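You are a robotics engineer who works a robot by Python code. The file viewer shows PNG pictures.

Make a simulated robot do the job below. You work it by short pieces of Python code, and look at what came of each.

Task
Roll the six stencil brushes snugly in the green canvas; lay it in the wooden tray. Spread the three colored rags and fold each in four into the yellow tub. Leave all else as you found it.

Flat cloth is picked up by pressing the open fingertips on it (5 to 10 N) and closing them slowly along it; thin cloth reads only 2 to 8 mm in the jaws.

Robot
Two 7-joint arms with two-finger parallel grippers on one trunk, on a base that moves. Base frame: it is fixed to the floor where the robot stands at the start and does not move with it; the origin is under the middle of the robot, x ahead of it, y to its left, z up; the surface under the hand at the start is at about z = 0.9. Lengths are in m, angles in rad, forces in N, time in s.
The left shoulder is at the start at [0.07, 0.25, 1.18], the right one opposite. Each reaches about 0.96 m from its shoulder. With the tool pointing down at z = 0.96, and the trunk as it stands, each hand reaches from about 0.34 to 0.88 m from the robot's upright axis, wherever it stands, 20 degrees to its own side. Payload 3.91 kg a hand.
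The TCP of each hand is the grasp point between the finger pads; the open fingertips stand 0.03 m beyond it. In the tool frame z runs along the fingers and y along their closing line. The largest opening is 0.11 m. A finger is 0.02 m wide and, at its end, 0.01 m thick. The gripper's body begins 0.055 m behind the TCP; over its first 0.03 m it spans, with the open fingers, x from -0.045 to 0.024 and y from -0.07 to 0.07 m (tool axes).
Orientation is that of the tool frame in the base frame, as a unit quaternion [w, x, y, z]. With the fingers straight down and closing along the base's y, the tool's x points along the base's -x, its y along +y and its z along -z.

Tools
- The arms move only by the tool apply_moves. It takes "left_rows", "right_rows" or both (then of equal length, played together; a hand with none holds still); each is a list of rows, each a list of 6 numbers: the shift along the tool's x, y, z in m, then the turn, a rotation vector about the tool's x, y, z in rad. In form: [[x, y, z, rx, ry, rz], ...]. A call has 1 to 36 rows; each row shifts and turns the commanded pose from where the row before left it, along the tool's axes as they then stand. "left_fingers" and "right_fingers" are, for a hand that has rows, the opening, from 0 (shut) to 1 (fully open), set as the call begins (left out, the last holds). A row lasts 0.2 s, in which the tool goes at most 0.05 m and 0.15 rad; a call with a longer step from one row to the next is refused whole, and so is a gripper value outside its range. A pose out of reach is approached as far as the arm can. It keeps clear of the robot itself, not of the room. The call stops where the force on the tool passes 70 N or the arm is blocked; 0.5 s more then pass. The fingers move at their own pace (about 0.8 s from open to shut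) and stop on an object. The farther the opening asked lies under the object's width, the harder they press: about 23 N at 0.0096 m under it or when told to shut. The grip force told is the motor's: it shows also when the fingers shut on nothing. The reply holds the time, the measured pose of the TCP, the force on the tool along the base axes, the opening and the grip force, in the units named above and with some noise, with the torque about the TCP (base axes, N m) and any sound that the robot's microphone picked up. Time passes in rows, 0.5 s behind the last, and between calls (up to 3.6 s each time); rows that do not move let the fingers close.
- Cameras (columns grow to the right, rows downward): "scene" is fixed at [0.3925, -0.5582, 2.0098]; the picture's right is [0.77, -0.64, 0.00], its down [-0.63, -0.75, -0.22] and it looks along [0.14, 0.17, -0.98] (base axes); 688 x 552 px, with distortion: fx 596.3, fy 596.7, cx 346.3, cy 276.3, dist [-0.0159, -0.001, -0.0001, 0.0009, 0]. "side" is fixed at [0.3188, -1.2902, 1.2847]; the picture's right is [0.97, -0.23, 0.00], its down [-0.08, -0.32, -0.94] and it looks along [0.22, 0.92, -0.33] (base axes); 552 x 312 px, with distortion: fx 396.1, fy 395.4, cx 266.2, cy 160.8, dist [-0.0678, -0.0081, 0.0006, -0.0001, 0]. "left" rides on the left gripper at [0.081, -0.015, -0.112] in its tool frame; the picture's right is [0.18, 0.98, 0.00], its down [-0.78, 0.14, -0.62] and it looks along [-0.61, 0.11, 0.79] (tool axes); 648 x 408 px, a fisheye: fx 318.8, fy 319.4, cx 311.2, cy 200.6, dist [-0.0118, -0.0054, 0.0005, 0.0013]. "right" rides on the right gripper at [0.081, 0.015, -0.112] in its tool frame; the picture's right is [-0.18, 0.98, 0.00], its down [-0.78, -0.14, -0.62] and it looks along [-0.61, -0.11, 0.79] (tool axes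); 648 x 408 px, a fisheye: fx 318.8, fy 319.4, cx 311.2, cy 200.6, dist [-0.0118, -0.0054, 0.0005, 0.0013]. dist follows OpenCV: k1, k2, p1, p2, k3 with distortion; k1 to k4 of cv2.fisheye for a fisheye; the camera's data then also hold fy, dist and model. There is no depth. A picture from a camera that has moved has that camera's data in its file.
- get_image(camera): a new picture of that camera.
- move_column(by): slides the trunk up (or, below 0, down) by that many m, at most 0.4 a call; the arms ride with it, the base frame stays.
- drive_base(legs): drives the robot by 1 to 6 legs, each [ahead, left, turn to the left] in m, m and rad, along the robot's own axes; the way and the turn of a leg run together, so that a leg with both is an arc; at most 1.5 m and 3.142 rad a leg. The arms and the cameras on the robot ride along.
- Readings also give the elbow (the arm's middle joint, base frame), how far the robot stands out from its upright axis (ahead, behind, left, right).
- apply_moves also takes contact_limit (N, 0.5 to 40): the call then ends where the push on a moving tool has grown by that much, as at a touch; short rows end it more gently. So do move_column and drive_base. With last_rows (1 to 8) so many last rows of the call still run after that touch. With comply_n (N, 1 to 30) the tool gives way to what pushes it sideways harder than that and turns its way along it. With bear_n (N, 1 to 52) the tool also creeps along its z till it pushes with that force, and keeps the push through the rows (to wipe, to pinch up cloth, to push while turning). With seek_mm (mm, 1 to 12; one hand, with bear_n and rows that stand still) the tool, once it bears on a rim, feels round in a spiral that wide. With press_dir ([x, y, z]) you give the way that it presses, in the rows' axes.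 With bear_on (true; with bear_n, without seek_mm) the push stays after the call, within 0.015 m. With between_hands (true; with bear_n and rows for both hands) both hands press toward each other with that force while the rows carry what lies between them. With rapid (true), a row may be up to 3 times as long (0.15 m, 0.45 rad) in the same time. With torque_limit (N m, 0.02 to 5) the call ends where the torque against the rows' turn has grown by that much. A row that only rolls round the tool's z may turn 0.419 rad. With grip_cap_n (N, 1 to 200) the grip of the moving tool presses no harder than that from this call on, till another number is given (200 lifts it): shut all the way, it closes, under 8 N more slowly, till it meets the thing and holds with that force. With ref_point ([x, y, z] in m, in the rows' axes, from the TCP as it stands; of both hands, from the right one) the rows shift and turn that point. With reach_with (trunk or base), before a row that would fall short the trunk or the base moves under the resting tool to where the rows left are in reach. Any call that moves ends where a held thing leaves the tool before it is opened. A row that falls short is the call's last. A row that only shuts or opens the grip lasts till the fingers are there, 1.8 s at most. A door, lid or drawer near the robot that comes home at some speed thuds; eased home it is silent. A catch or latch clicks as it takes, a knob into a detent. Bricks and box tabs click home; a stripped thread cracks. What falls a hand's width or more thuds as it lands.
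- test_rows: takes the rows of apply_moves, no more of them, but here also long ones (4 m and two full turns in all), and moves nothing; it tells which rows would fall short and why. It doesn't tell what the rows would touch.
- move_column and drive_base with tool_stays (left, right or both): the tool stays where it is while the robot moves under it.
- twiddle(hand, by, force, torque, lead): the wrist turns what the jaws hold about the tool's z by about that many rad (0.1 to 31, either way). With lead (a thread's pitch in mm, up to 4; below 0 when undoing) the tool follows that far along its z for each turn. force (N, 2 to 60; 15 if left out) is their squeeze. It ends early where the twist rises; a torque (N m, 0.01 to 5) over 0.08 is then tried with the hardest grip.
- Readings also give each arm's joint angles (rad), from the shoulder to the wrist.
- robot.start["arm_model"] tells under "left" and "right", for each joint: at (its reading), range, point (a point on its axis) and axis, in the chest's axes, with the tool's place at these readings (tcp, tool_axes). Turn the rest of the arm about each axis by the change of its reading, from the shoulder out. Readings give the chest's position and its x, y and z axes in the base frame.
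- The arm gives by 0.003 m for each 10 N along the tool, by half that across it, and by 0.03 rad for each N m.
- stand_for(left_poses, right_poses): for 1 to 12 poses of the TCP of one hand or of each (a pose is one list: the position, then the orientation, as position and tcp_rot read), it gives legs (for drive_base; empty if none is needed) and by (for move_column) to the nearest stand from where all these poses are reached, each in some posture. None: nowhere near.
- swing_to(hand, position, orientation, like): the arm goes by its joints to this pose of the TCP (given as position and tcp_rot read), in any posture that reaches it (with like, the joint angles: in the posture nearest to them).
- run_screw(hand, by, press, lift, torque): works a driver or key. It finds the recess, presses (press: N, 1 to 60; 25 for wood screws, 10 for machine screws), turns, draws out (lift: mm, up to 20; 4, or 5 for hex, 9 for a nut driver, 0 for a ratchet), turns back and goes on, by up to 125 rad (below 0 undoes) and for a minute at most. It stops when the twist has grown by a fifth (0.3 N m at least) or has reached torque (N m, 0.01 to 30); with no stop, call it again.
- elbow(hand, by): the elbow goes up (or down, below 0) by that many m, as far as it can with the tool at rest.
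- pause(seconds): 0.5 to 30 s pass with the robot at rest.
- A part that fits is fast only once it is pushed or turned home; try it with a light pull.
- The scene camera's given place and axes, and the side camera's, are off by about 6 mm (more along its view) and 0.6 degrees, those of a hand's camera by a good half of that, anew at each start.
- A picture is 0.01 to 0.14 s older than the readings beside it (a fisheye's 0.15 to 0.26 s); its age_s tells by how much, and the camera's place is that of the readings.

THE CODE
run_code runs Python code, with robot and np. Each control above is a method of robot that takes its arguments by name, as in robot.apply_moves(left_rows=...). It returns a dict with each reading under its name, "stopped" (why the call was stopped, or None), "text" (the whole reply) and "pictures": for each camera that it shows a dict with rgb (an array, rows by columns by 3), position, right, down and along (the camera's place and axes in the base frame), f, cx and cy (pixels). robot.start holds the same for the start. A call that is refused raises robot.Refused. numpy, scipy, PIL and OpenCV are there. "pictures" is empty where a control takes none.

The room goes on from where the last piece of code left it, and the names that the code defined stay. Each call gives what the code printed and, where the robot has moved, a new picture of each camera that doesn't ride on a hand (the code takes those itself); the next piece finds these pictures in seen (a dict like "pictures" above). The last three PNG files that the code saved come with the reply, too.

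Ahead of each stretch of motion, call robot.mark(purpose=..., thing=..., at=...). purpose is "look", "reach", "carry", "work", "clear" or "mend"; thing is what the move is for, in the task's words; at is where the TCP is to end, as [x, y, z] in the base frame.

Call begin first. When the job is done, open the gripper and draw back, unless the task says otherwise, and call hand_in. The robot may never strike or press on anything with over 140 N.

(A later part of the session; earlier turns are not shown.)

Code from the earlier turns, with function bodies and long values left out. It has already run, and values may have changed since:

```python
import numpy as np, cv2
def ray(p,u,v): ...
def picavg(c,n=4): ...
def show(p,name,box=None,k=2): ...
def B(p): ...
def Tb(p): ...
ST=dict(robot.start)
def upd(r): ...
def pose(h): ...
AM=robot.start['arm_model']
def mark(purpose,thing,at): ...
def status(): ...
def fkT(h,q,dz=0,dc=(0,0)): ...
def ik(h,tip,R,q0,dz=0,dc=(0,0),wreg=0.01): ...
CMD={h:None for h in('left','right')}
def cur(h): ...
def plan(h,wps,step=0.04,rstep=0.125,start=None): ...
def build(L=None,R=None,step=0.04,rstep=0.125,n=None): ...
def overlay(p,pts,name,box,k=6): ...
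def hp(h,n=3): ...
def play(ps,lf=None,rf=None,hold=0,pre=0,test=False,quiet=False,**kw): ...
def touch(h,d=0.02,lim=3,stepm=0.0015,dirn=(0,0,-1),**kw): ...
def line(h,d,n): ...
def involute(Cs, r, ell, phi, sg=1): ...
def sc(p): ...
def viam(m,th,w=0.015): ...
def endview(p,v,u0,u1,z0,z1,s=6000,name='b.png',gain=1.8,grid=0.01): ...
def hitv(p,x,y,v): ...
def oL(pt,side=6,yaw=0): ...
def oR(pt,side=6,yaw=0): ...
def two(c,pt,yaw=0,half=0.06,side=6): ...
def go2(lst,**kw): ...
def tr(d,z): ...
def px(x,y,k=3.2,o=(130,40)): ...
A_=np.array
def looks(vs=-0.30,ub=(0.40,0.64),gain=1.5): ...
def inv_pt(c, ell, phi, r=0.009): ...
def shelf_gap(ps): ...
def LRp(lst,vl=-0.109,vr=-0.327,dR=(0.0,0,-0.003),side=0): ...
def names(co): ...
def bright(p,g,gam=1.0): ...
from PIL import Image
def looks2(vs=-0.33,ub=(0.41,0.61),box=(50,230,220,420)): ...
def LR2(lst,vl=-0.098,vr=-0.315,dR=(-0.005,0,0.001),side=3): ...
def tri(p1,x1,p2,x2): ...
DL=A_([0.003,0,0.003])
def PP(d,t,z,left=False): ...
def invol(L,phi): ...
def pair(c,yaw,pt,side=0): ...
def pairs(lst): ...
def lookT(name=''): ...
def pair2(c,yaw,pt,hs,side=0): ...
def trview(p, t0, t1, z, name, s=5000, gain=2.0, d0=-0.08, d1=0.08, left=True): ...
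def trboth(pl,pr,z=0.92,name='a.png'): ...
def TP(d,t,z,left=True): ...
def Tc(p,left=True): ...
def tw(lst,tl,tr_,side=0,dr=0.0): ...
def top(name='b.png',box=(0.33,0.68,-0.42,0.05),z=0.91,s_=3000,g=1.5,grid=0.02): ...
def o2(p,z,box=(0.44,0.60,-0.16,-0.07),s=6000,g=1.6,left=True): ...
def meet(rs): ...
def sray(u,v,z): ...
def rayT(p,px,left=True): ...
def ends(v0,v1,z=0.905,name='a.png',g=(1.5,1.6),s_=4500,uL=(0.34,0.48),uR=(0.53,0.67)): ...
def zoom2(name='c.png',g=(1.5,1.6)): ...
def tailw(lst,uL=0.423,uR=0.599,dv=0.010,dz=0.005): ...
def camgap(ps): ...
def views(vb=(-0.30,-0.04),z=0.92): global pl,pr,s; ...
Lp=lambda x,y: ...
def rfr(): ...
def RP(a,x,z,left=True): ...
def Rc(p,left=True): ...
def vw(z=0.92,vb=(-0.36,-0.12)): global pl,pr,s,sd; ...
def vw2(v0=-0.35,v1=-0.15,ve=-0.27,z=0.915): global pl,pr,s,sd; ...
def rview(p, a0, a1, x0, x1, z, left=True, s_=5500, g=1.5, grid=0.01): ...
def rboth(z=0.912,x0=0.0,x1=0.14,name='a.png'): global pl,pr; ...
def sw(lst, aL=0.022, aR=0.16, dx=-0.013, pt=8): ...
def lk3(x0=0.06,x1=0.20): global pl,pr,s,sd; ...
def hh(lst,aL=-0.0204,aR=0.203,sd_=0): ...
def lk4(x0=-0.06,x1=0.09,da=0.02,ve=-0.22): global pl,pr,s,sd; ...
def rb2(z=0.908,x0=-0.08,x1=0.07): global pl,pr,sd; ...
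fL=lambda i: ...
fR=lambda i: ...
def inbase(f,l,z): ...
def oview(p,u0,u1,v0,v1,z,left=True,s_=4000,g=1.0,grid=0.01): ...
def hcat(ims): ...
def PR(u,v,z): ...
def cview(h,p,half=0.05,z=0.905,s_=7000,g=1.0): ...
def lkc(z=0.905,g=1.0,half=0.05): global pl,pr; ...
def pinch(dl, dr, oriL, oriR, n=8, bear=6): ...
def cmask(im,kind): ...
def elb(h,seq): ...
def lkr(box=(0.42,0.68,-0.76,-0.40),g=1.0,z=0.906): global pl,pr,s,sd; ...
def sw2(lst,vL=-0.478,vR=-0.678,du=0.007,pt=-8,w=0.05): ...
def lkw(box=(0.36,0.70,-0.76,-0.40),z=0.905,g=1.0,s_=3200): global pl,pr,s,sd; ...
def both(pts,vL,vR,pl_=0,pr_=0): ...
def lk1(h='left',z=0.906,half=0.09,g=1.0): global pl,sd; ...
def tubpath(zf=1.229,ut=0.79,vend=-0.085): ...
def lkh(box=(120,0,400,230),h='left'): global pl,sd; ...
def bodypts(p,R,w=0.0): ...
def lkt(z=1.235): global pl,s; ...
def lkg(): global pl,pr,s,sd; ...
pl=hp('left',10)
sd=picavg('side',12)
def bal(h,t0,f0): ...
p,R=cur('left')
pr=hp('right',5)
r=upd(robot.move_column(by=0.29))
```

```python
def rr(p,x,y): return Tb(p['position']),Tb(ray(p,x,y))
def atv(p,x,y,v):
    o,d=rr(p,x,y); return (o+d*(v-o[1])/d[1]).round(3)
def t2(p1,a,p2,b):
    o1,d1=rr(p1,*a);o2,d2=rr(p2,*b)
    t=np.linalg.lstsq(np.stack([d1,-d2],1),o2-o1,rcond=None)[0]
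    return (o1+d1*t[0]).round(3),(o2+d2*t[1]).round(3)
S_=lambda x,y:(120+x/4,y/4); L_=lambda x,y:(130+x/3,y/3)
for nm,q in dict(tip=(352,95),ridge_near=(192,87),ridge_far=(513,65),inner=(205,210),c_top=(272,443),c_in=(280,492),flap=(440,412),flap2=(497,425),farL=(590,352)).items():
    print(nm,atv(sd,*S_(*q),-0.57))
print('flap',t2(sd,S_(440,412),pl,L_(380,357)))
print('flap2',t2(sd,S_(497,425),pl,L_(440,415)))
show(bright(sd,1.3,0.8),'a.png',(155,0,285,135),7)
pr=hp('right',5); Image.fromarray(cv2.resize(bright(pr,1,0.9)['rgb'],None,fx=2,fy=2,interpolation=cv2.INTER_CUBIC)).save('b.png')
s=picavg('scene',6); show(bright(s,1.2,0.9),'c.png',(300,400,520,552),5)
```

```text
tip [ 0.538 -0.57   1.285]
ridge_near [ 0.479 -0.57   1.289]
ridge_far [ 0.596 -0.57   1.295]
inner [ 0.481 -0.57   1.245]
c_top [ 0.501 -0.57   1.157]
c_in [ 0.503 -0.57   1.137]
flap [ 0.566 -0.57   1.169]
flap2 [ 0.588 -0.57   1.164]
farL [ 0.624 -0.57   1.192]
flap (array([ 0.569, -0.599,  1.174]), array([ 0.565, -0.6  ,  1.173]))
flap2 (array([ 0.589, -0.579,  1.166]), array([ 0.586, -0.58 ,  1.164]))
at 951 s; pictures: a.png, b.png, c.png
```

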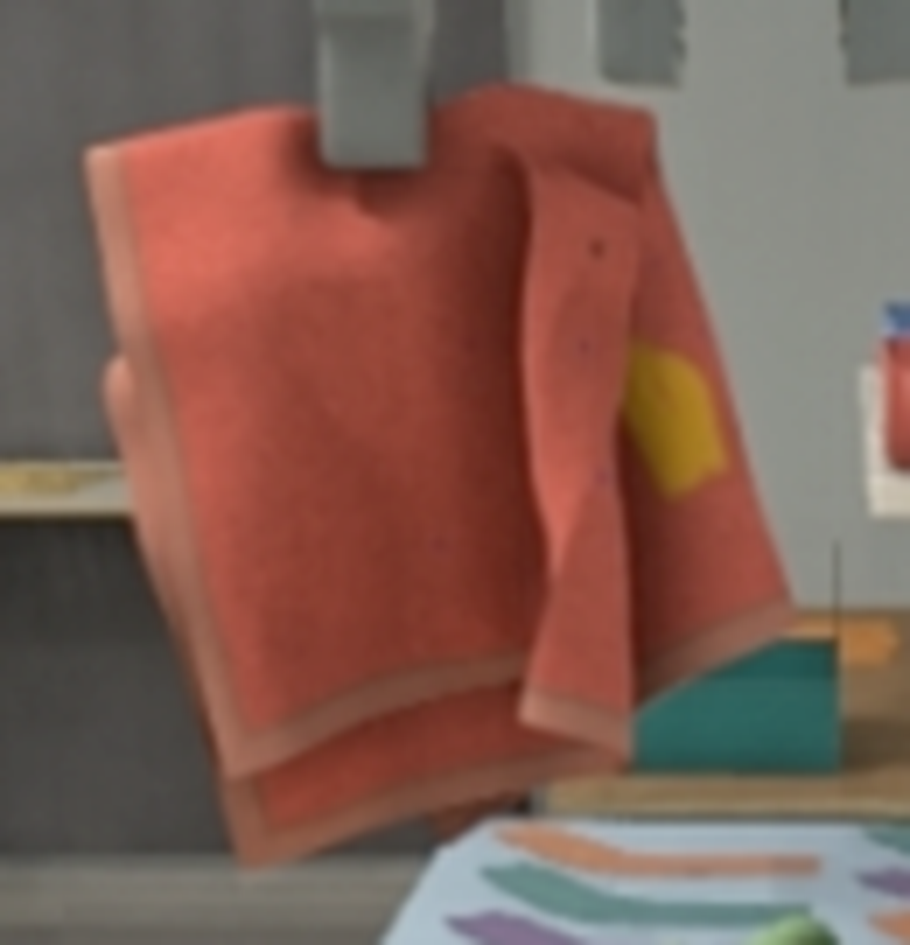

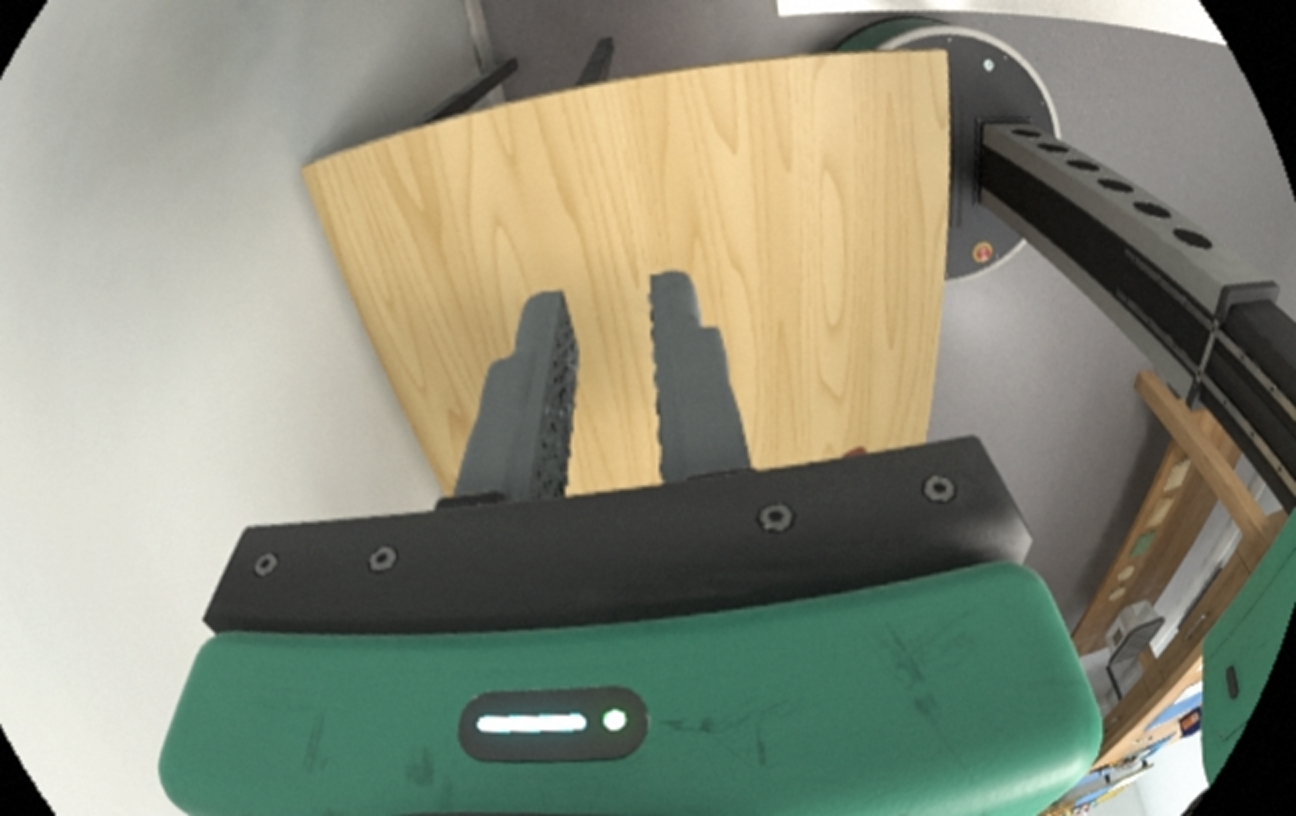

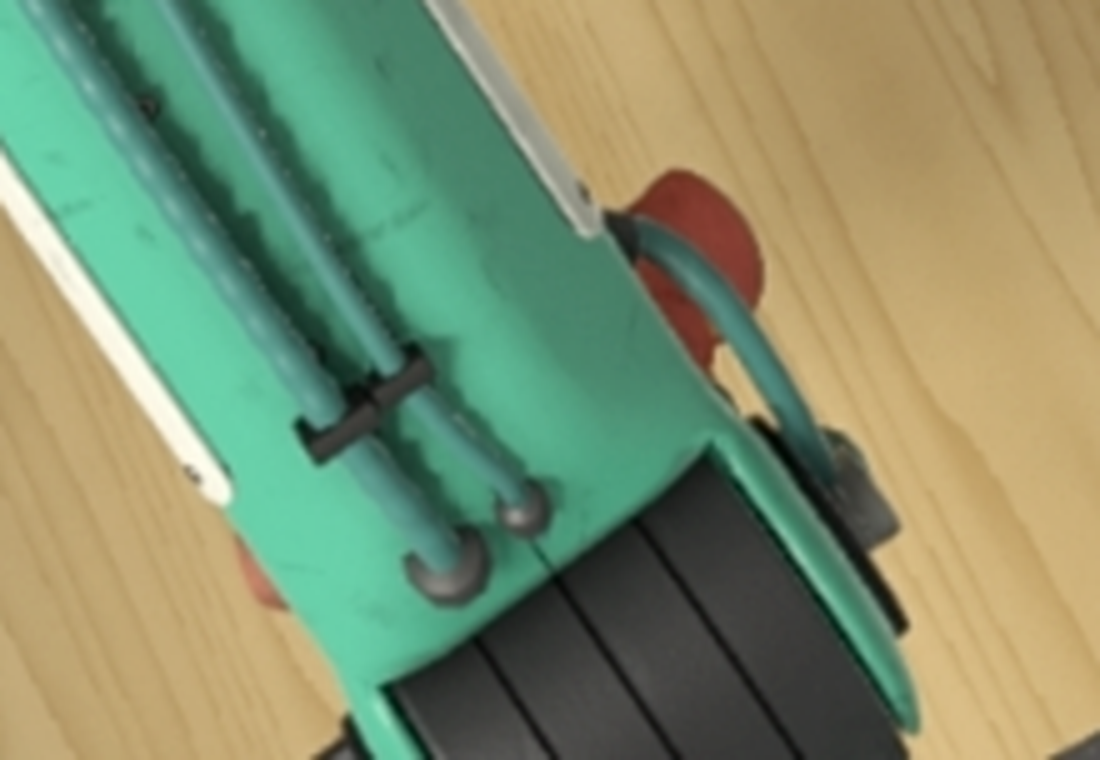

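```python
mark('carry','red rag',[0.797,-0.098,1.294])
O=oL(0,0,90)
rows,ps=build(L=[(A_([0.61,-0.49,1.37]),O),(A_([0.75,-0.39,1.40]),O),(A_([0.795,-0.31,1.387]),O)],step=0.03)
play(ps,test=True)
play(ps)
lkh((200,0,460,130))
```

```text
every row is in reach
left tip [ 0.7943 -0.3093  1.388 ] err [-0.7  0.7  1. ] [-0.2 -0.3  0.2] F [-0.4 -0.6  0.1] w 0.0022 gf 23.3
at 955 s; pictures: scene, side, b.png, c.png
```

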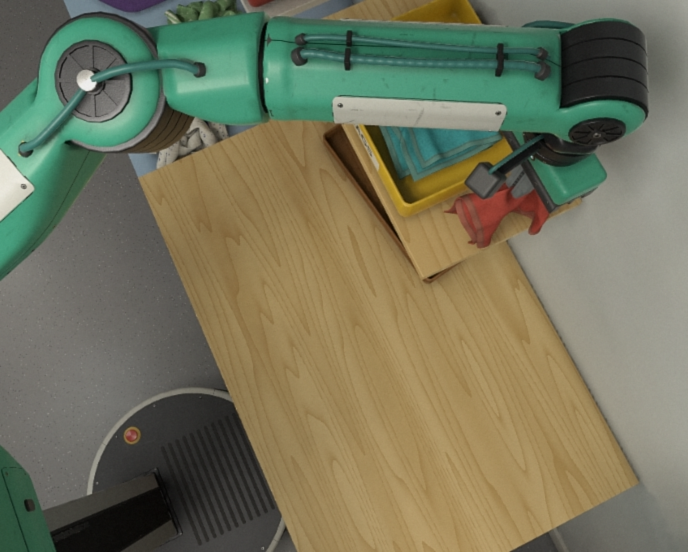

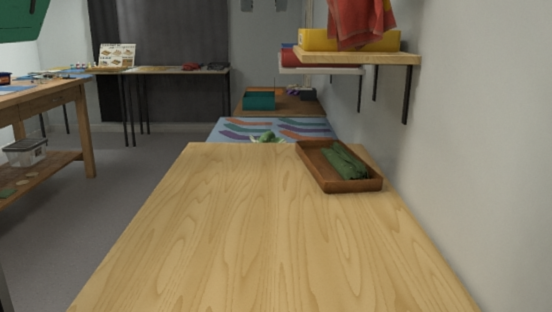

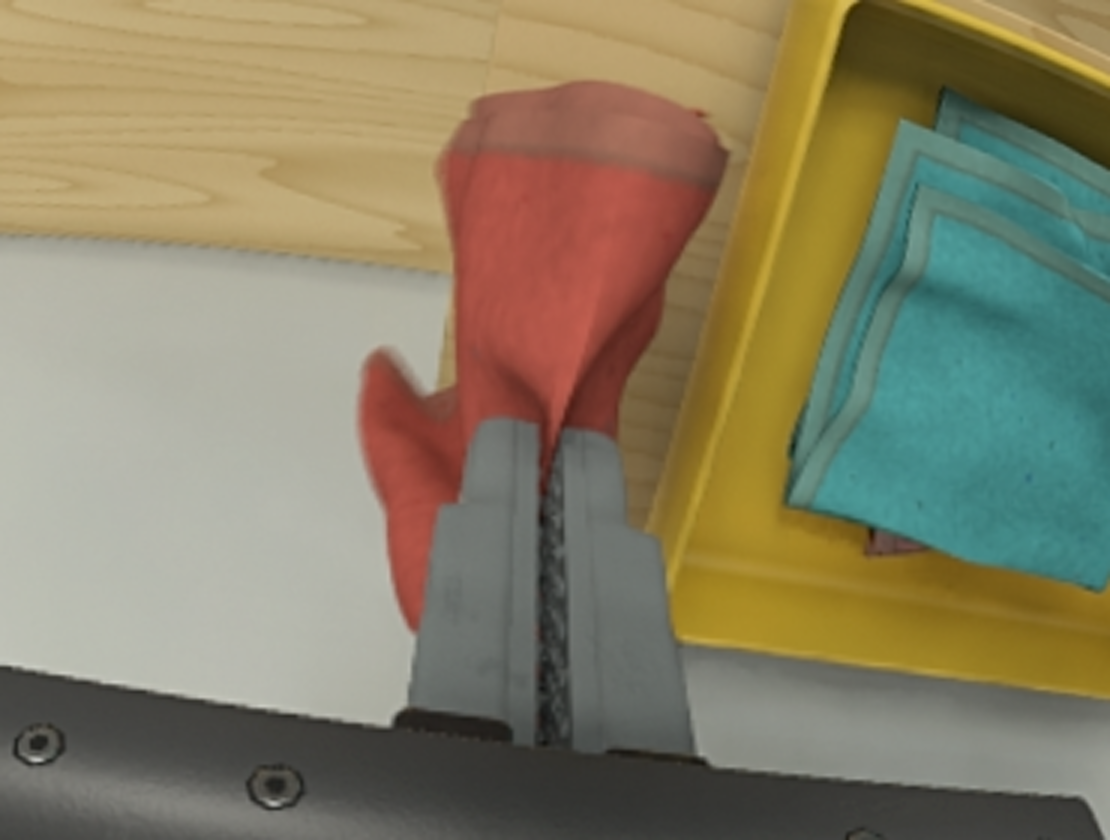

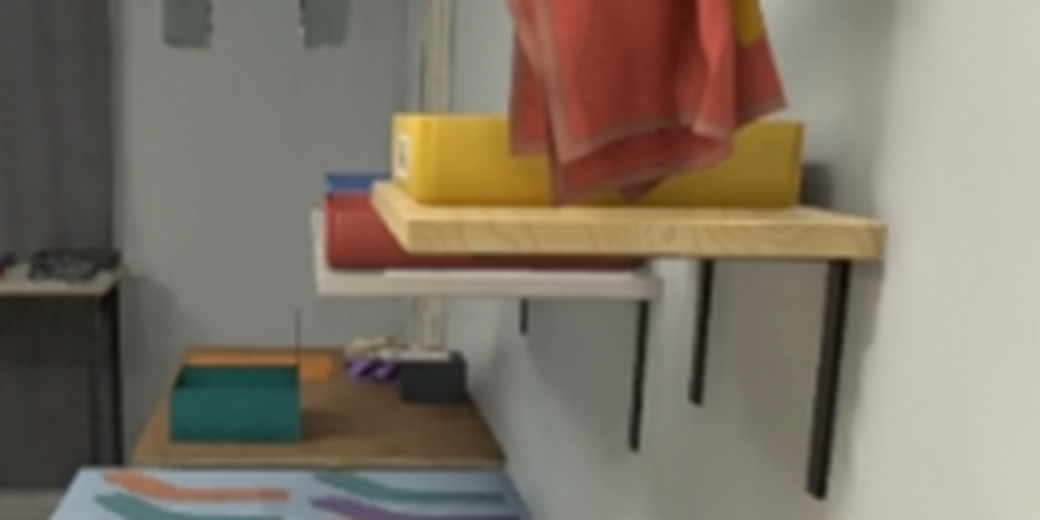

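```python
s=picavg('scene',10); show(bright(s,1.3,0.85),'a.png',(430,160,570,270),9)
sd=picavg('side',10); show(bright(sd,1.3,0.8),'b.png',(310,0,410,65),12)
```

```text
at 956 s; pictures: a.png, b.png
```

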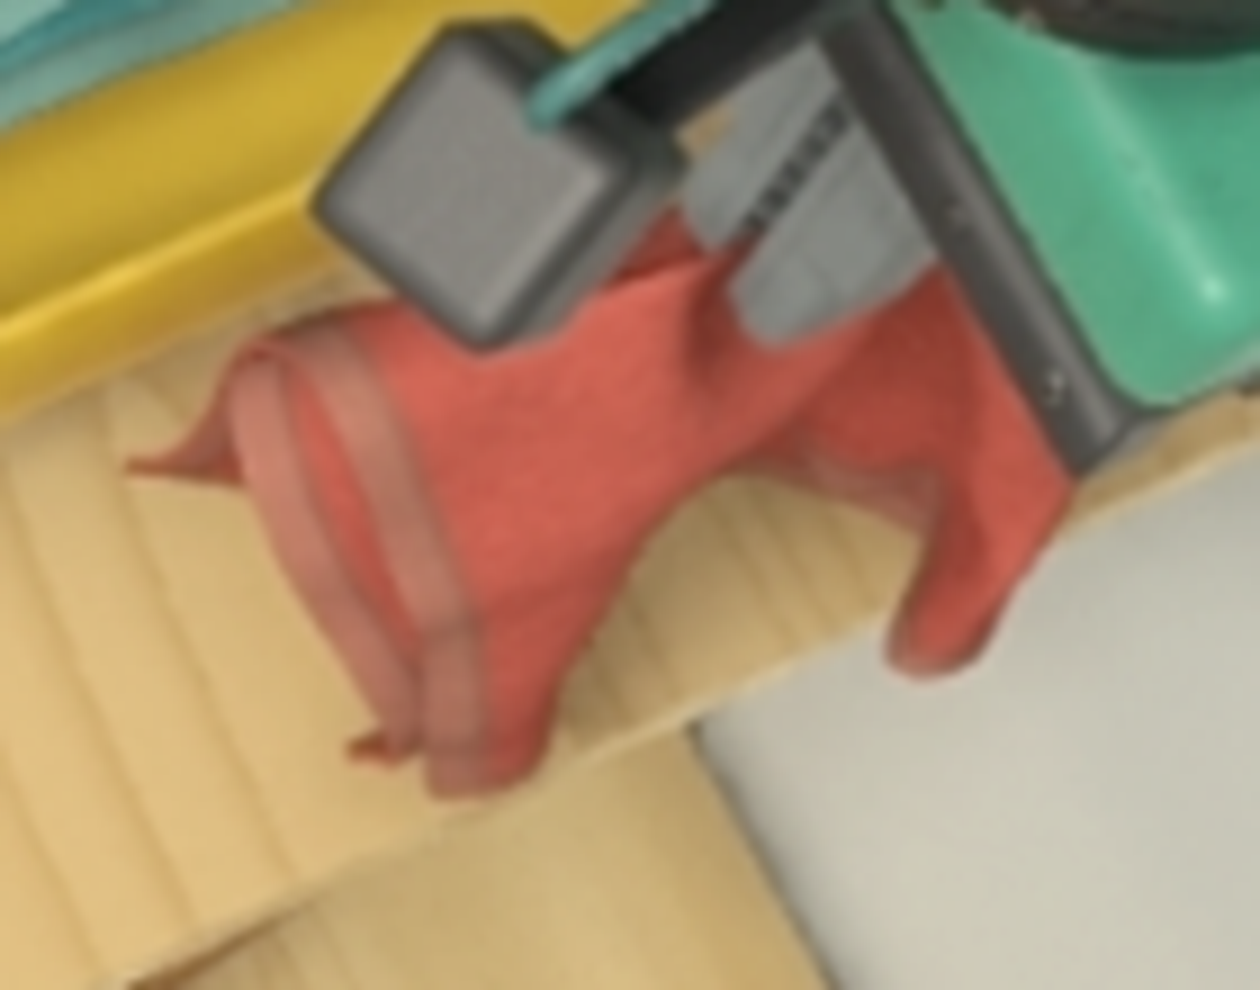

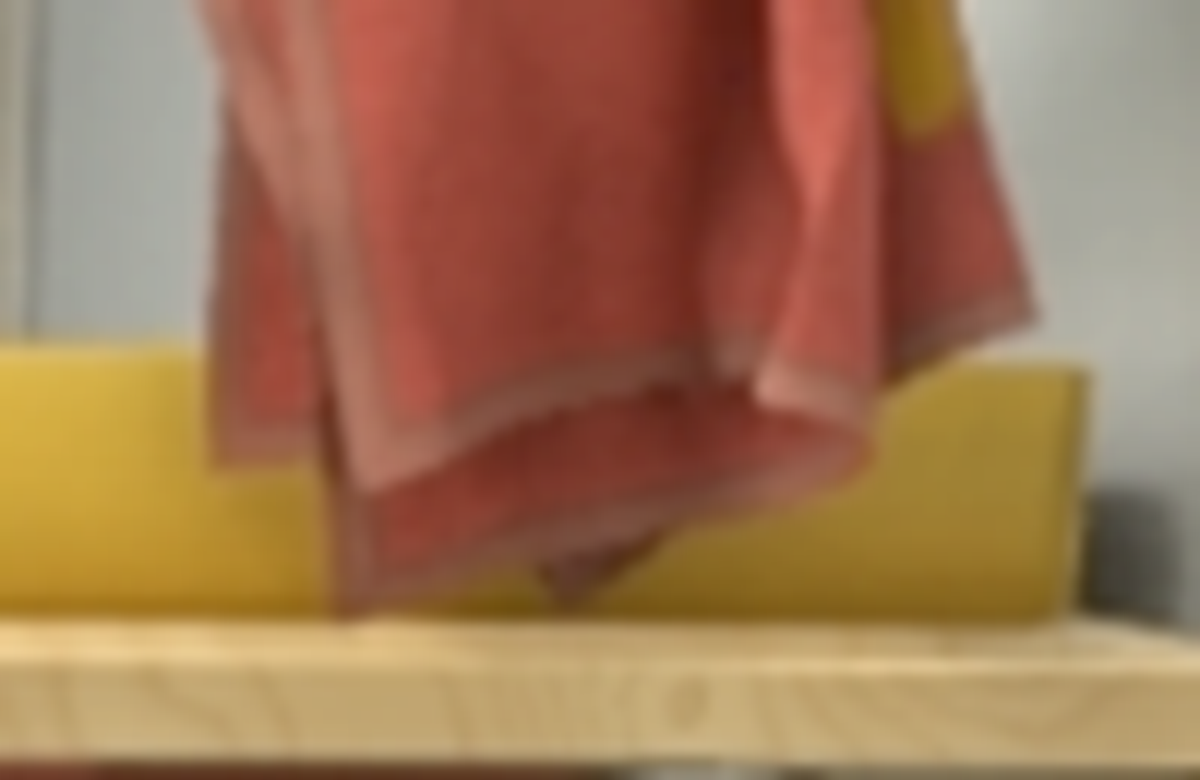

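```python
mark('mend','red rag',[0.76,-0.315,1.385])
rows,ps=build(L=[(A_([0.76,-0.315,1.385]),oL(0,32,90))],step=0.02,rstep=0.08)
play(ps,test=True); play(ps,hold=2)
s=picavg('scene',10); show(bright(s,1.3,0.85),'a.png',(410,160,570,280),8)
sd=picavg('side',10); show(bright(sd,1.3,0.8),'b.png',(305,0,415,65),11)
pl=hp('left',4); Image.fromarray(cv2.resize(bright(pl,1,0.9)['rgb'][0:280,130:500],None,fx=3,fy=3,interpolation=cv2.INTER_CUBIC)).save('c.png')
```

```text
every row is in reach
left tip [ 0.7591 -0.3145  1.3847] err [-0.9  0.5 -0.3] [-0.2  0.3 -0. ] F [-0.4 -0.3  0.1] w 0.0022 gf 22.5
at 959 s; pictures: scene, side, a.png, b.png, c.png
```

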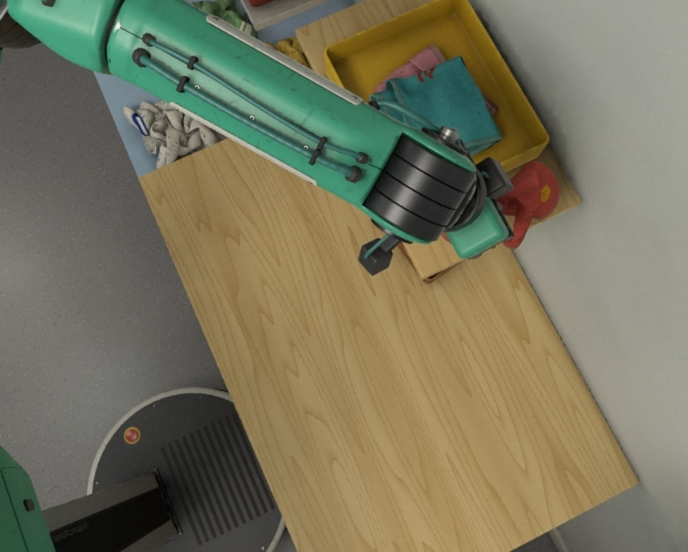

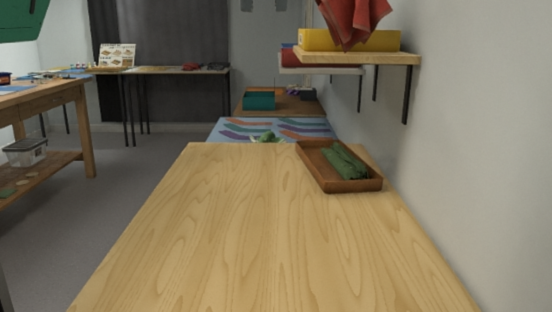

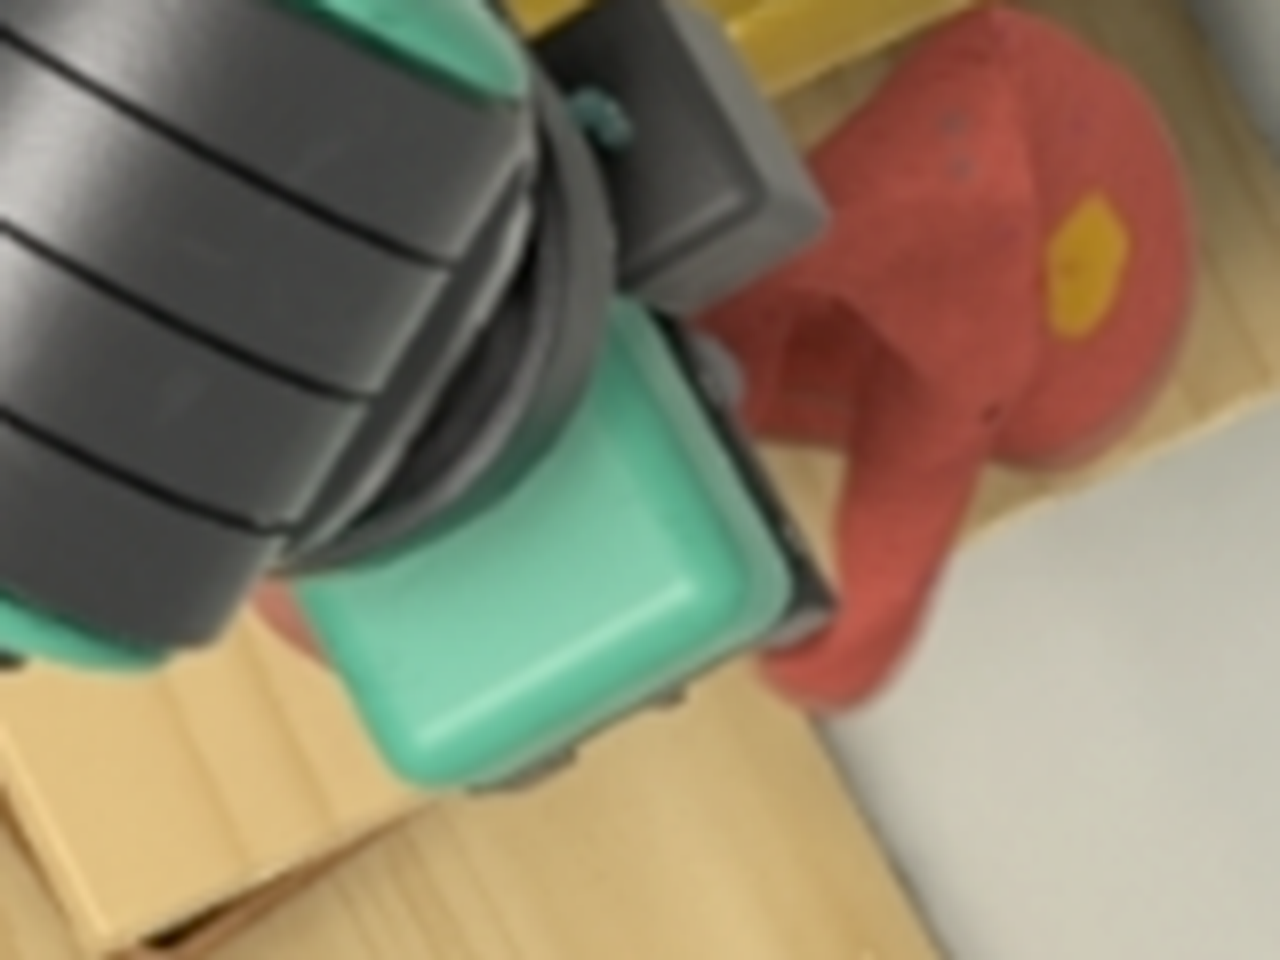

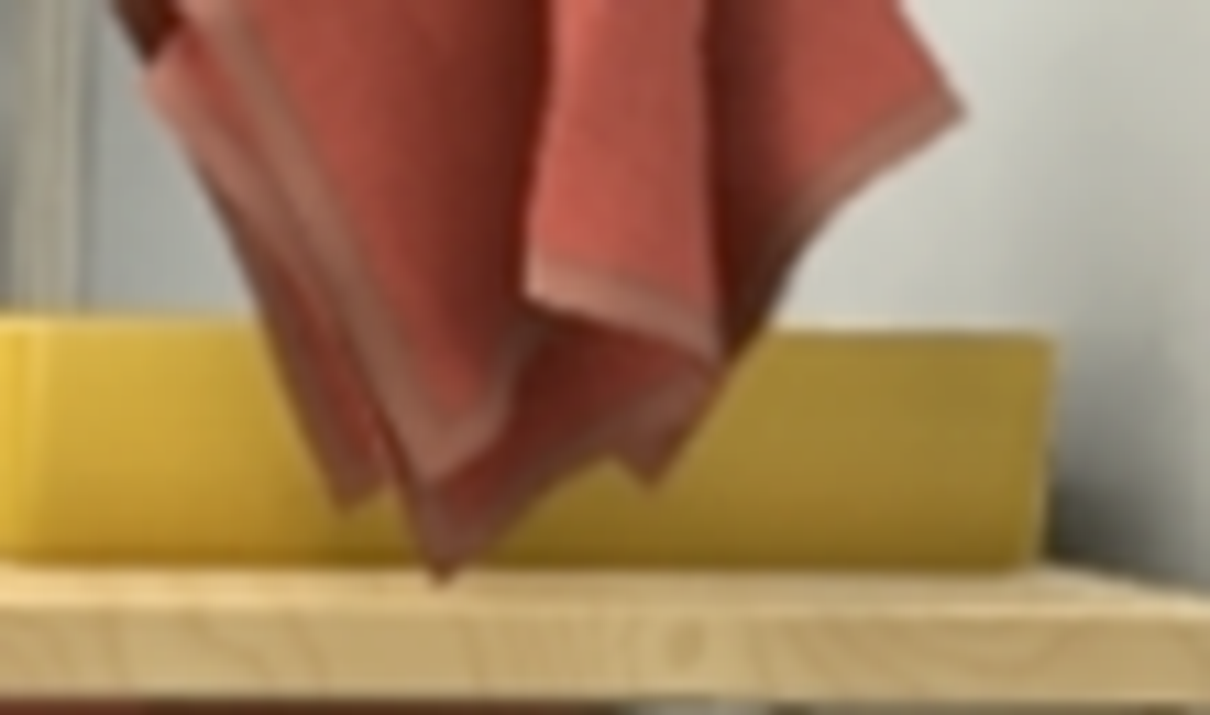

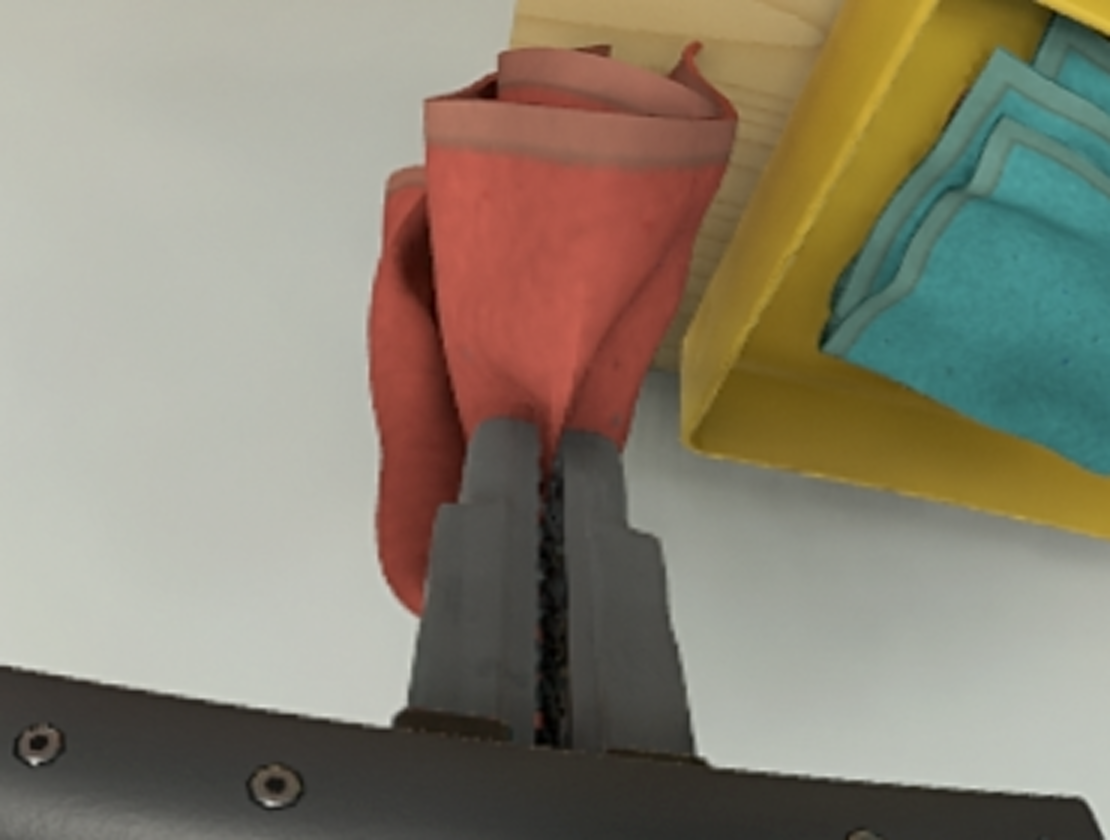

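```python
print(DL)
for j in robot.start['arm_model']['right']['joints'] if 'joints' in robot.start['arm_model']['right'] else []: print(j['range'])
status()
```

```text
[0.003 0.    0.003]
left tip [ 0.7591 -0.3145  1.3847] z [ 0.53 -0.   -0.85] y [ 0.  1. -0.] F [-0.4 -0.3  0.1] w 0.0022 gf 22.5 elb [ 0.4  -0.04  1.63] q [ 2.09  0.5  -2.05  1.56  1.54 -1.07  1.08]
right tip [ 0.6172 -0.7855  1.2973] z [ 0.   -0.01 -1.  ] y [-1.  0. -0.] F [-0.8  0.5  0.2] w 0.0205 gf 0.1 elb [ 0.33 -1.02  1.51] q [ 1.75  0.94 -1.68  1.7   1.68 -1.6  -0.81]
base [ 0.009 -0.463] 0.2 chest z 1.4636 t 958.0 stopped None
at 959 s; pictures: none, as the robot has not moved
```

```python
print(np.round(AM['right']['range'],2))
q0=np.array(ST['right_joint angles']); p0,R0=pose('right')
def follow(h,q,wps,start,dc=(0,0),N=14,dz=0):
    f,s=plan(h,wps,start=start); worst=0
    for x in np.linspace(0,1,N+1)[1:]:
        p,R=f(x); q,e,er=ik(h,p,R,q,dz,dc); worst=max(worst,e,er*0.1)
    J=fkT(h,q,dz,dc)[2]
    print('   q',q.round(2),'err',round(e,3),round(er,3),'worst',round(worst,3),'elb',J[3].round(2),'wr',J[5].round(2))
    return q
for nm,Of in dict(camup=lambda y:oR(0,-75,90+y),camdown=lambda y:oR(0,80,-90+y),camside=lambda y:oR(-75,0,y)).items():
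    for y in (0,20):
        for dc in [(0,0),(0,0.2)]:
            R=Of(y); print(nm,y,dc,'z',R[:,2].round(2),'x',R[:,0].round(2))
            q=follow('right',q0,[(A_([0.66,-0.36,1.35]),R),(A_([0.76,-0.315,1.345]),R)],(p0+A_([*dc,0]),R0),dc)
            q=follow('right',q,[(A_([0.76,-0.315,1.375]),R),(A_([0.765,-0.09,1.29]),R)],(A_([0.76,-0.315,1.345]),R),dc)
```

```text
[[-1.15  2.97]
 [-0.4   2.57]
 [-2.57  2.57]
 [ 0.03  2.51]
 [-2.86  2.86]
 [-2.01  2.01]
 [-3.    3.  ]]
camup 0 (0, 0) z [ 0.97 -0.   -0.26] x [ 0.26 -0.    0.97]
   q [ 1.87 -0.15 -2.11  1.41  0.58 -1.27 -1.12] err 0.0 0.0 worst 0.0 elb [ 0.46 -0.63  1.57] wr [ 0.55 -0.31  1.4 ]
   q [ 1.33 -0.38 -1.57  0.94  0.02 -1.09 -1.57] err 0.05 0.235 worst 0.05 elb [ 0.44 -0.54  1.38] wr [ 0.54 -0.19  1.35]
camup 0 (0, 0.2) z [ 0.97 -0.   -0.26] x [ 0.26 -0.    0.97]
   q [ 1.83  0.37 -2.06  1.81  0.31 -1.26 -1.19] err 0.0 0.0 worst 0.0 elb [ 0.45 -0.64  1.55] wr [ 0.55 -0.31  1.4 ]
   q [ 1.66 -0.17 -2.01  1.29  0.4  -1.31 -1.21] err 0.0 0.0 worst 0.0 elb [ 0.47 -0.42  1.49] wr [ 0.55 -0.09  1.35]
camup 20 (0, 0) z [ 0.91  0.33 -0.26] x [0.24 0.09 0.97]
   q [ 1.83  0.05 -2.06  1.55  0.31 -0.96 -1.2 ] err 0.0 0.0 worst 0.0 elb [ 0.47 -0.71  1.56] wr [ 0.56 -0.39  1.4 ]
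   q [ 1.33 -0.38 -1.57  0.88  0.05 -0.85 -1.68] err 0.019 0.075 worst 0.019 elb [ 0.44 -0.54  1.38] wr [ 0.56 -0.2   1.35]
camup 20 (0, 0.2) z [ 0.91  0.33 -0.26] x [0.24 0.09 0.97]
   q [ 1.73  0.58 -1.93  1.85  0.14 -0.85 -1.4 ] err 0.0 0.0 worst 0.0 elb [ 0.42 -0.71  1.51] wr [ 0.56 -0.39  1.4 ]
   q [ 1.59  0.03 -1.9   1.44  0.17 -1.   -1.35] err 0.0 0.0 worst 0.0 elb [ 0.48 -0.5   1.46] wr [ 0.57 -0.16  1.35]
camdown 0 (0, 0) z [ 0.98  0.   -0.17] x [-0.17  0.   -0.98]
   q [ 1.4  -0.03 -1.57  1.42  0.   -1.44  1.57] err 0.0 0.0 worst 0.0 elb [ 0.48 -0.68  1.4 ] wr [ 0.54 -0.31  1.38]
   q [ 1.29 -0.38 -1.57  0.94 -0.11 -1.09  1.6 ] err 0.05 0.236 worst 0.05 elb [ 0.43 -0.54  1.36] wr [ 0.54 -0.19  1.33]
camdown 0 (0, 0.2) z [ 0.98  0.   -0.17] x [-0.17  0.   -0.98]
   q [ 1.29  0.46 -1.44  1.82 -0.05 -1.35  1.47] err 0.0 0.0 worst 0.0 elb [ 0.44 -0.67  1.37] wr [ 0.54 -0.31  1.38]
   q [ 1.25 -0.1  -1.53  1.29 -0.15 -1.38  1.56] err 0.0 0.0 worst 0.0 elb [ 0.46 -0.45  1.34] wr [ 0.55 -0.09  1.33]
camdown 20 (0, 0) z [ 0.93  0.34 -0.17] x [-0.16 -0.06 -0.98]
   q [ 1.27  0.14 -1.41  1.56 -0.04 -1.06  1.35] err 0.0 0.0 worst 0.0 elb [ 0.47 -0.75  1.35] wr [ 0.56 -0.39  1.38]
   q [ 1.3  -0.38 -1.57  0.88 -0.1  -0.85  1.54] err 0.019 0.073 worst 0.019 elb [ 0.43 -0.54  1.37] wr [ 0.56 -0.2   1.33]
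camdown 20 (0, 0.2) z [ 0.93  0.34 -0.17] x [-0.16 -0.06 -0.98]
   q [ 1.16  0.6  -1.27  1.85  0.05 -0.89  1.22] err 0.0 0.0 worst 0.0 elb [ 0.4  -0.72  1.33] wr [ 0.56 -0.39  1.38]
   q [ 1.13  0.06 -1.36  1.44 -0.18 -0.99  1.32] err 0.0 0.0 worst 0.0 elb [ 0.45 -0.52  1.3 ] wr [ 0.56 -0.16  1.33]
camside 0 (0, 0) z [ 0.97  0.   -0.26] x [-0. -1. -0.]
   q [ 1.69 -0.07 -1.88  1.41  0.39 -1.37  0.25] err 0.0 0.0 worst 0.0 elb [ 0.48 -0.66  1.51] wr [ 0.55 -0.31  1.4 ]
   q [ 1.33 -0.38 -1.57  0.94  0.02 -1.09 -0.  ] err 0.05 0.235 worst 0.05 elb [ 0.44 -0.54  1.38] wr [ 0.54 -0.19  1.35]
camside 0 (0, 0.2) z [ 0.97  0.   -0.26] x [-0. -1. -0.]
   q [ 1.59  0.45 -1.76  1.81  0.2  -1.32  0.12] err 0.0 0.0 worst 0.0 elb [ 0.45 -0.67  1.47] wr [ 0.55 -0.31  1.4 ]
   q [ 1.48 -0.12 -1.77  1.29  0.19 -1.37  0.16] err 0.0 0.0 worst 0.0 elb [ 0.48 -0.44  1.42] wr [ 0.55 -0.09  1.35]
camside 20 (0, 0) z [ 0.91  0.33 -0.26] x [ 0.34 -0.94 -0.  ]
   q [ 1.59  0.13 -1.75  1.55  0.22 -1.04  0.05] err 0.0 0.0 worst 0.0 elb [ 0.48 -0.74  1.47] wr [ 0.56 -0.39  1.4 ]
   q [ 1.33 -0.38 -1.57  0.88  0.05 -0.85 -0.11] err 0.019 0.075 worst 0.019 elb [ 0.44 -0.54  1.38] wr [ 0.56 -0.2   1.35]
camside 20 (0, 0.2) z [ 0.91  0.33 -0.26] x [ 0.34 -0.94 -0.  ]
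   q [ 1.46  0.63 -1.59  1.85  0.18 -0.89 -0.14] err 0.0 0.0 worst 0.0 elb [ 0.42 -0.73  1.43] wr [ 0.56 -0.39  1.4 ]
   q [ 1.37  0.08 -1.62  1.44  0.06 -1.03 -0.05] err 0.0 0.0 worst 0.0 elb [ 0.48 -0.52  1.38] wr [ 0.57 -0.16  1.35]
at 959 s; pictures: none, as the robot has not moved
```

```python
for nm,Of in dict(camdown=lambda y:oR(0,75,-90+y),camside=lambda y:oR(-75,0,y)).items():
    for y,vf,dc in [(10,-0.15,(0,0)),(20,-0.15,(0,0)),(20,-0.12,(0,0)),(10,-0.09,(0,0.1)),(0,-0.09,(0,0.12)),(15,-0.09,(0,0.08))]:
            R=Of(y); print(nm,y,vf,dc)
            q=q0
            f,s=plan('right',[(A_([0.66,-0.36,1.35]),R),(A_([0.76,-0.315,1.345]),R)],start=(p0+A_([*dc,0]),R0))
            for x in np.linspace(0,1,15)[1:]: q,e,er=ik('right',*f(x),q,0,dc)
            q=follow('right',q,[(A_([0.76,-0.315,1.375]),R),(A_([0.765,vf,1.30]),R)],(A_([0.76,-0.315,1.345]),R),dc)
ql=np.array(ST['left_joint angles'])
for dc in [(0,0),(0,0.08),(0,0.12),(0,0.16)]:
    print('left',dc); q=follow('left',ql,[(A_([0.795,-0.315,1.387]),oL(0,0,90))],pose('left'),dc)
    q=follow('left',q,[(A_([0.795,-0.25,1.365]),oL(3,0,90)),(A_([0.795,-0.09,1.285]),oL(31,0,90))],(A_([0.795,-0.315,1.387]),oL(0,0,90)),dc)
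```

```text
camdown 10 -0.15 (0, 0)
   q [ 1.35 -0.38 -1.57  0.92  0.05 -1.12  1.51] err 0.003 0.012 worst 0.003 elb [ 0.44 -0.54  1.38] wr [ 0.56 -0.19  1.36]
camdown 20 -0.15 (0, 0)
   q [ 1.31 -0.3  -1.5   1.01  0.02 -0.97  1.4 ] err 0.0 0.0 worst 0.0 elb [ 0.45 -0.57  1.37] wr [ 0.57 -0.22  1.36]
camdown 20 -0.12 (0, 0)
   q [ 1.35 -0.38 -1.57  0.89  0.07 -0.93  1.46] err 0.001 0.006 worst 0.001 elb [ 0.44 -0.54  1.38] wr [ 0.57 -0.2   1.36]
camdown 10 -0.09 (0, 0.1)
   q [ 1.32 -0.28 -1.53  1.07  0.01 -1.17  1.48] err 0.0 0.0 worst 0.0 elb [ 0.45 -0.48  1.37] wr [ 0.56 -0.13  1.36]
camdown 0 -0.09 (0, 0.12)
   q [ 1.35 -0.32 -1.57  1.01  0.04 -1.33  1.56] err 0.0 0.0 worst 0.0 elb [ 0.45 -0.44  1.38] wr [ 0.55 -0.09  1.36]
camdown 15 -0.09 (0, 0.08)
   q [ 1.3  -0.28 -1.5   1.04  0.   -1.07  1.43] err 0.0 0.0 worst 0.0 elb [ 0.45 -0.5   1.37] wr [ 0.56 -0.14  1.36]
camside 10 -0.15 (0, 0)
   q [ 1.35 -0.38 -1.57  0.92  0.05 -1.12 -0.06] err 0.002 0.012 worst 0.002 elb [ 0.44 -0.54  1.38] wr [ 0.56 -0.19  1.36]
camside 20 -0.15 (0, 0)
   q [ 1.48 -0.31 -1.77  1.01  0.21 -0.95  0.05] err 0.0 0.0 worst 0.0 elb [ 0.46 -0.57  1.43] wr [ 0.57 -0.22  1.36]
camside 20 -0.12 (0, 0)
   q [ 1.35 -0.38 -1.57  0.89  0.07 -0.93 -0.11] err 0.001 0.006 worst 0.001 elb [ 0.44 -0.54  1.39] wr [ 0.57 -0.2   1.36]
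camside 10 -0.09 (0, 0.1)
   q [ 1.49 -0.29 -1.77  1.07  0.21 -1.15  0.1 ] err 0.0 0.0 worst 0.0 elb [ 0.46 -0.48  1.43] wr [ 0.56 -0.13  1.36]
camside 0 -0.09 (0, 0.12)
   q [ 1.51 -0.34 -1.82  1.01  0.29 -1.3   0.16] err 0.0 0.0 worst 0.0 elb [ 0.45 -0.44  1.44] wr [ 0.55 -0.09  1.36]
camside 15 -0.09 (0, 0.08)
   q [ 1.47 -0.29 -1.75  1.04  0.19 -1.06  0.06] err 0.0 0.0 worst 0.0 elb [ 0.46 -0.5   1.42] wr [ 0.56 -0.14  1.36]
left (0, 0)
   q [ 1.89  0.19 -1.93  0.74  2.   -1.62  0.5 ] err 0.0 0.0 worst 0.0 elb [ 0.46 -0.15  1.58] wr [ 0.8  -0.31  1.61]
   q [ 1.63  0.6  -1.74  0.6   2.25 -1.55 -0.02] err 0.0 0.0 worst 0.0 elb [0.43 0.   1.48] wr [0.8  0.02 1.47]
left (0, 0.08)
   q [ 1.86  0.02 -1.89  0.59  1.98 -1.64  0.54] err 0.0 0.0 worst 0.0 elb [ 0.47 -0.14  1.57] wr [ 0.8  -0.31  1.61]
   q [ 1.63  0.59 -1.7   0.78  2.21 -1.45  0.15] err 0.0 0.0 worst 0.0 elb [0.43 0.08 1.48] wr [0.8  0.02 1.47]
left (0, 0.12)
   q [ 1.84 -0.09 -1.87  0.45  1.97 -1.67  0.53] err 0.0 0.0 worst 0.0 elb [ 0.47 -0.15  1.56] wr [ 0.8  -0.31  1.61]
   q [ 1.63  0.56 -1.68  0.84  2.18 -1.41  0.23] err 0.0 0.0 worst 0.0 elb [0.43 0.11 1.48] wr [0.8  0.02 1.47]
left (0, 0.16)
   q [ 1.79 -0.3  -1.86  0.11  1.94 -1.73  0.41] err 0.001 0.003 worst 0.001 elb [ 0.45 -0.19  1.54] wr [ 0.79 -0.31  1.61]
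   q [ 1.62  0.52 -1.65  0.88  2.15 -1.38  0.3 ] err 0.0 0.0 worst 0.0 elb [0.44 0.13 1.48] wr [0.8  0.02 1.47]
at 959 s; pictures: none, as the robot has not moved
```

```python
mark('mend','red rag',[0.685,-0.335,1.345])
RR=oR(-75,0,15)
rows,ps=build(L=[(A_([0.79,-0.315,1.39]),oL(0,0,90))],R=[(A_([0.635,-0.55,1.335]),oR(-45,0,8)),(A_([0.655,-0.37,1.352]),RR),(A_([0.685,-0.335,1.345]),RR)],step=0.035)
play(ps,test=True); play(ps,rf=0.0,hold=1)
def lk5():
    global pl,pr,sd,s
    pl=hp('left',4); pr=hp('right',4); sd=picavg('side',8); s=picavg('scene',6)
    Image.fromarray(cv2.resize(bright(pr,1,0.9)['rgb'][0:300,100:540],None,fx=3,fy=3,interpolation=cv2.INTER_CUBIC)).save('a.png')
    Image.fromarray(cv2.resize(bright(pl,1,0.9)['rgb'][0:260,150:480],None,fx=3.5,fy=3.5,interpolation=cv2.INTER_CUBIC)).save('b.png')
    show(bright(sd,1.3,0.8),'c.png',(295,0,415,65),10)
lk5(); status()
```

```text
every row is in reach
left tip [ 0.7903 -0.3144  1.3895] err [ 0.3  0.6 -0.5] [ 0.1 -0.5 -0.3] F [-0.  -0.3  0.1] w 0.0022 gf 23.0
right tip [ 0.684  -0.3351  1.3448] err [-1.  -0.1 -0.2] [0.  0.3 0.2] F [ 1.6 -0.8 -0.6] w 0.0 gf 17.8
left tip [ 0.7903 -0.3144  1.3895] z [ 0.01  0.   -1.  ] y [0.01 1.   0.  ] F [-0.  -0.3  0.1] w 0.0022 gf 23.0 elb [ 0.45 -0.14  1.59] q [ 1.92  0.22 -1.94  0.82  2.   -1.6   0.54]
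right tip [ 0.684  -0.3351  1.3448] z [ 0.93  0.25 -0.26] y [-0.25 -0.07 -0.96] F [ 1.6 -0.8 -0.6] w 0.0 gf 17.8 elb [ 0.48 -0.76  1.48] q [ 1.61  0.16 -1.76  1.81  0.22 -1.34  0.14]
base [ 0.009 -0.463] 0.2 chest z 1.4642 t 962.7 stopped None
at 963 s; pictures: scene, side, a.png, b.png, c.png
```

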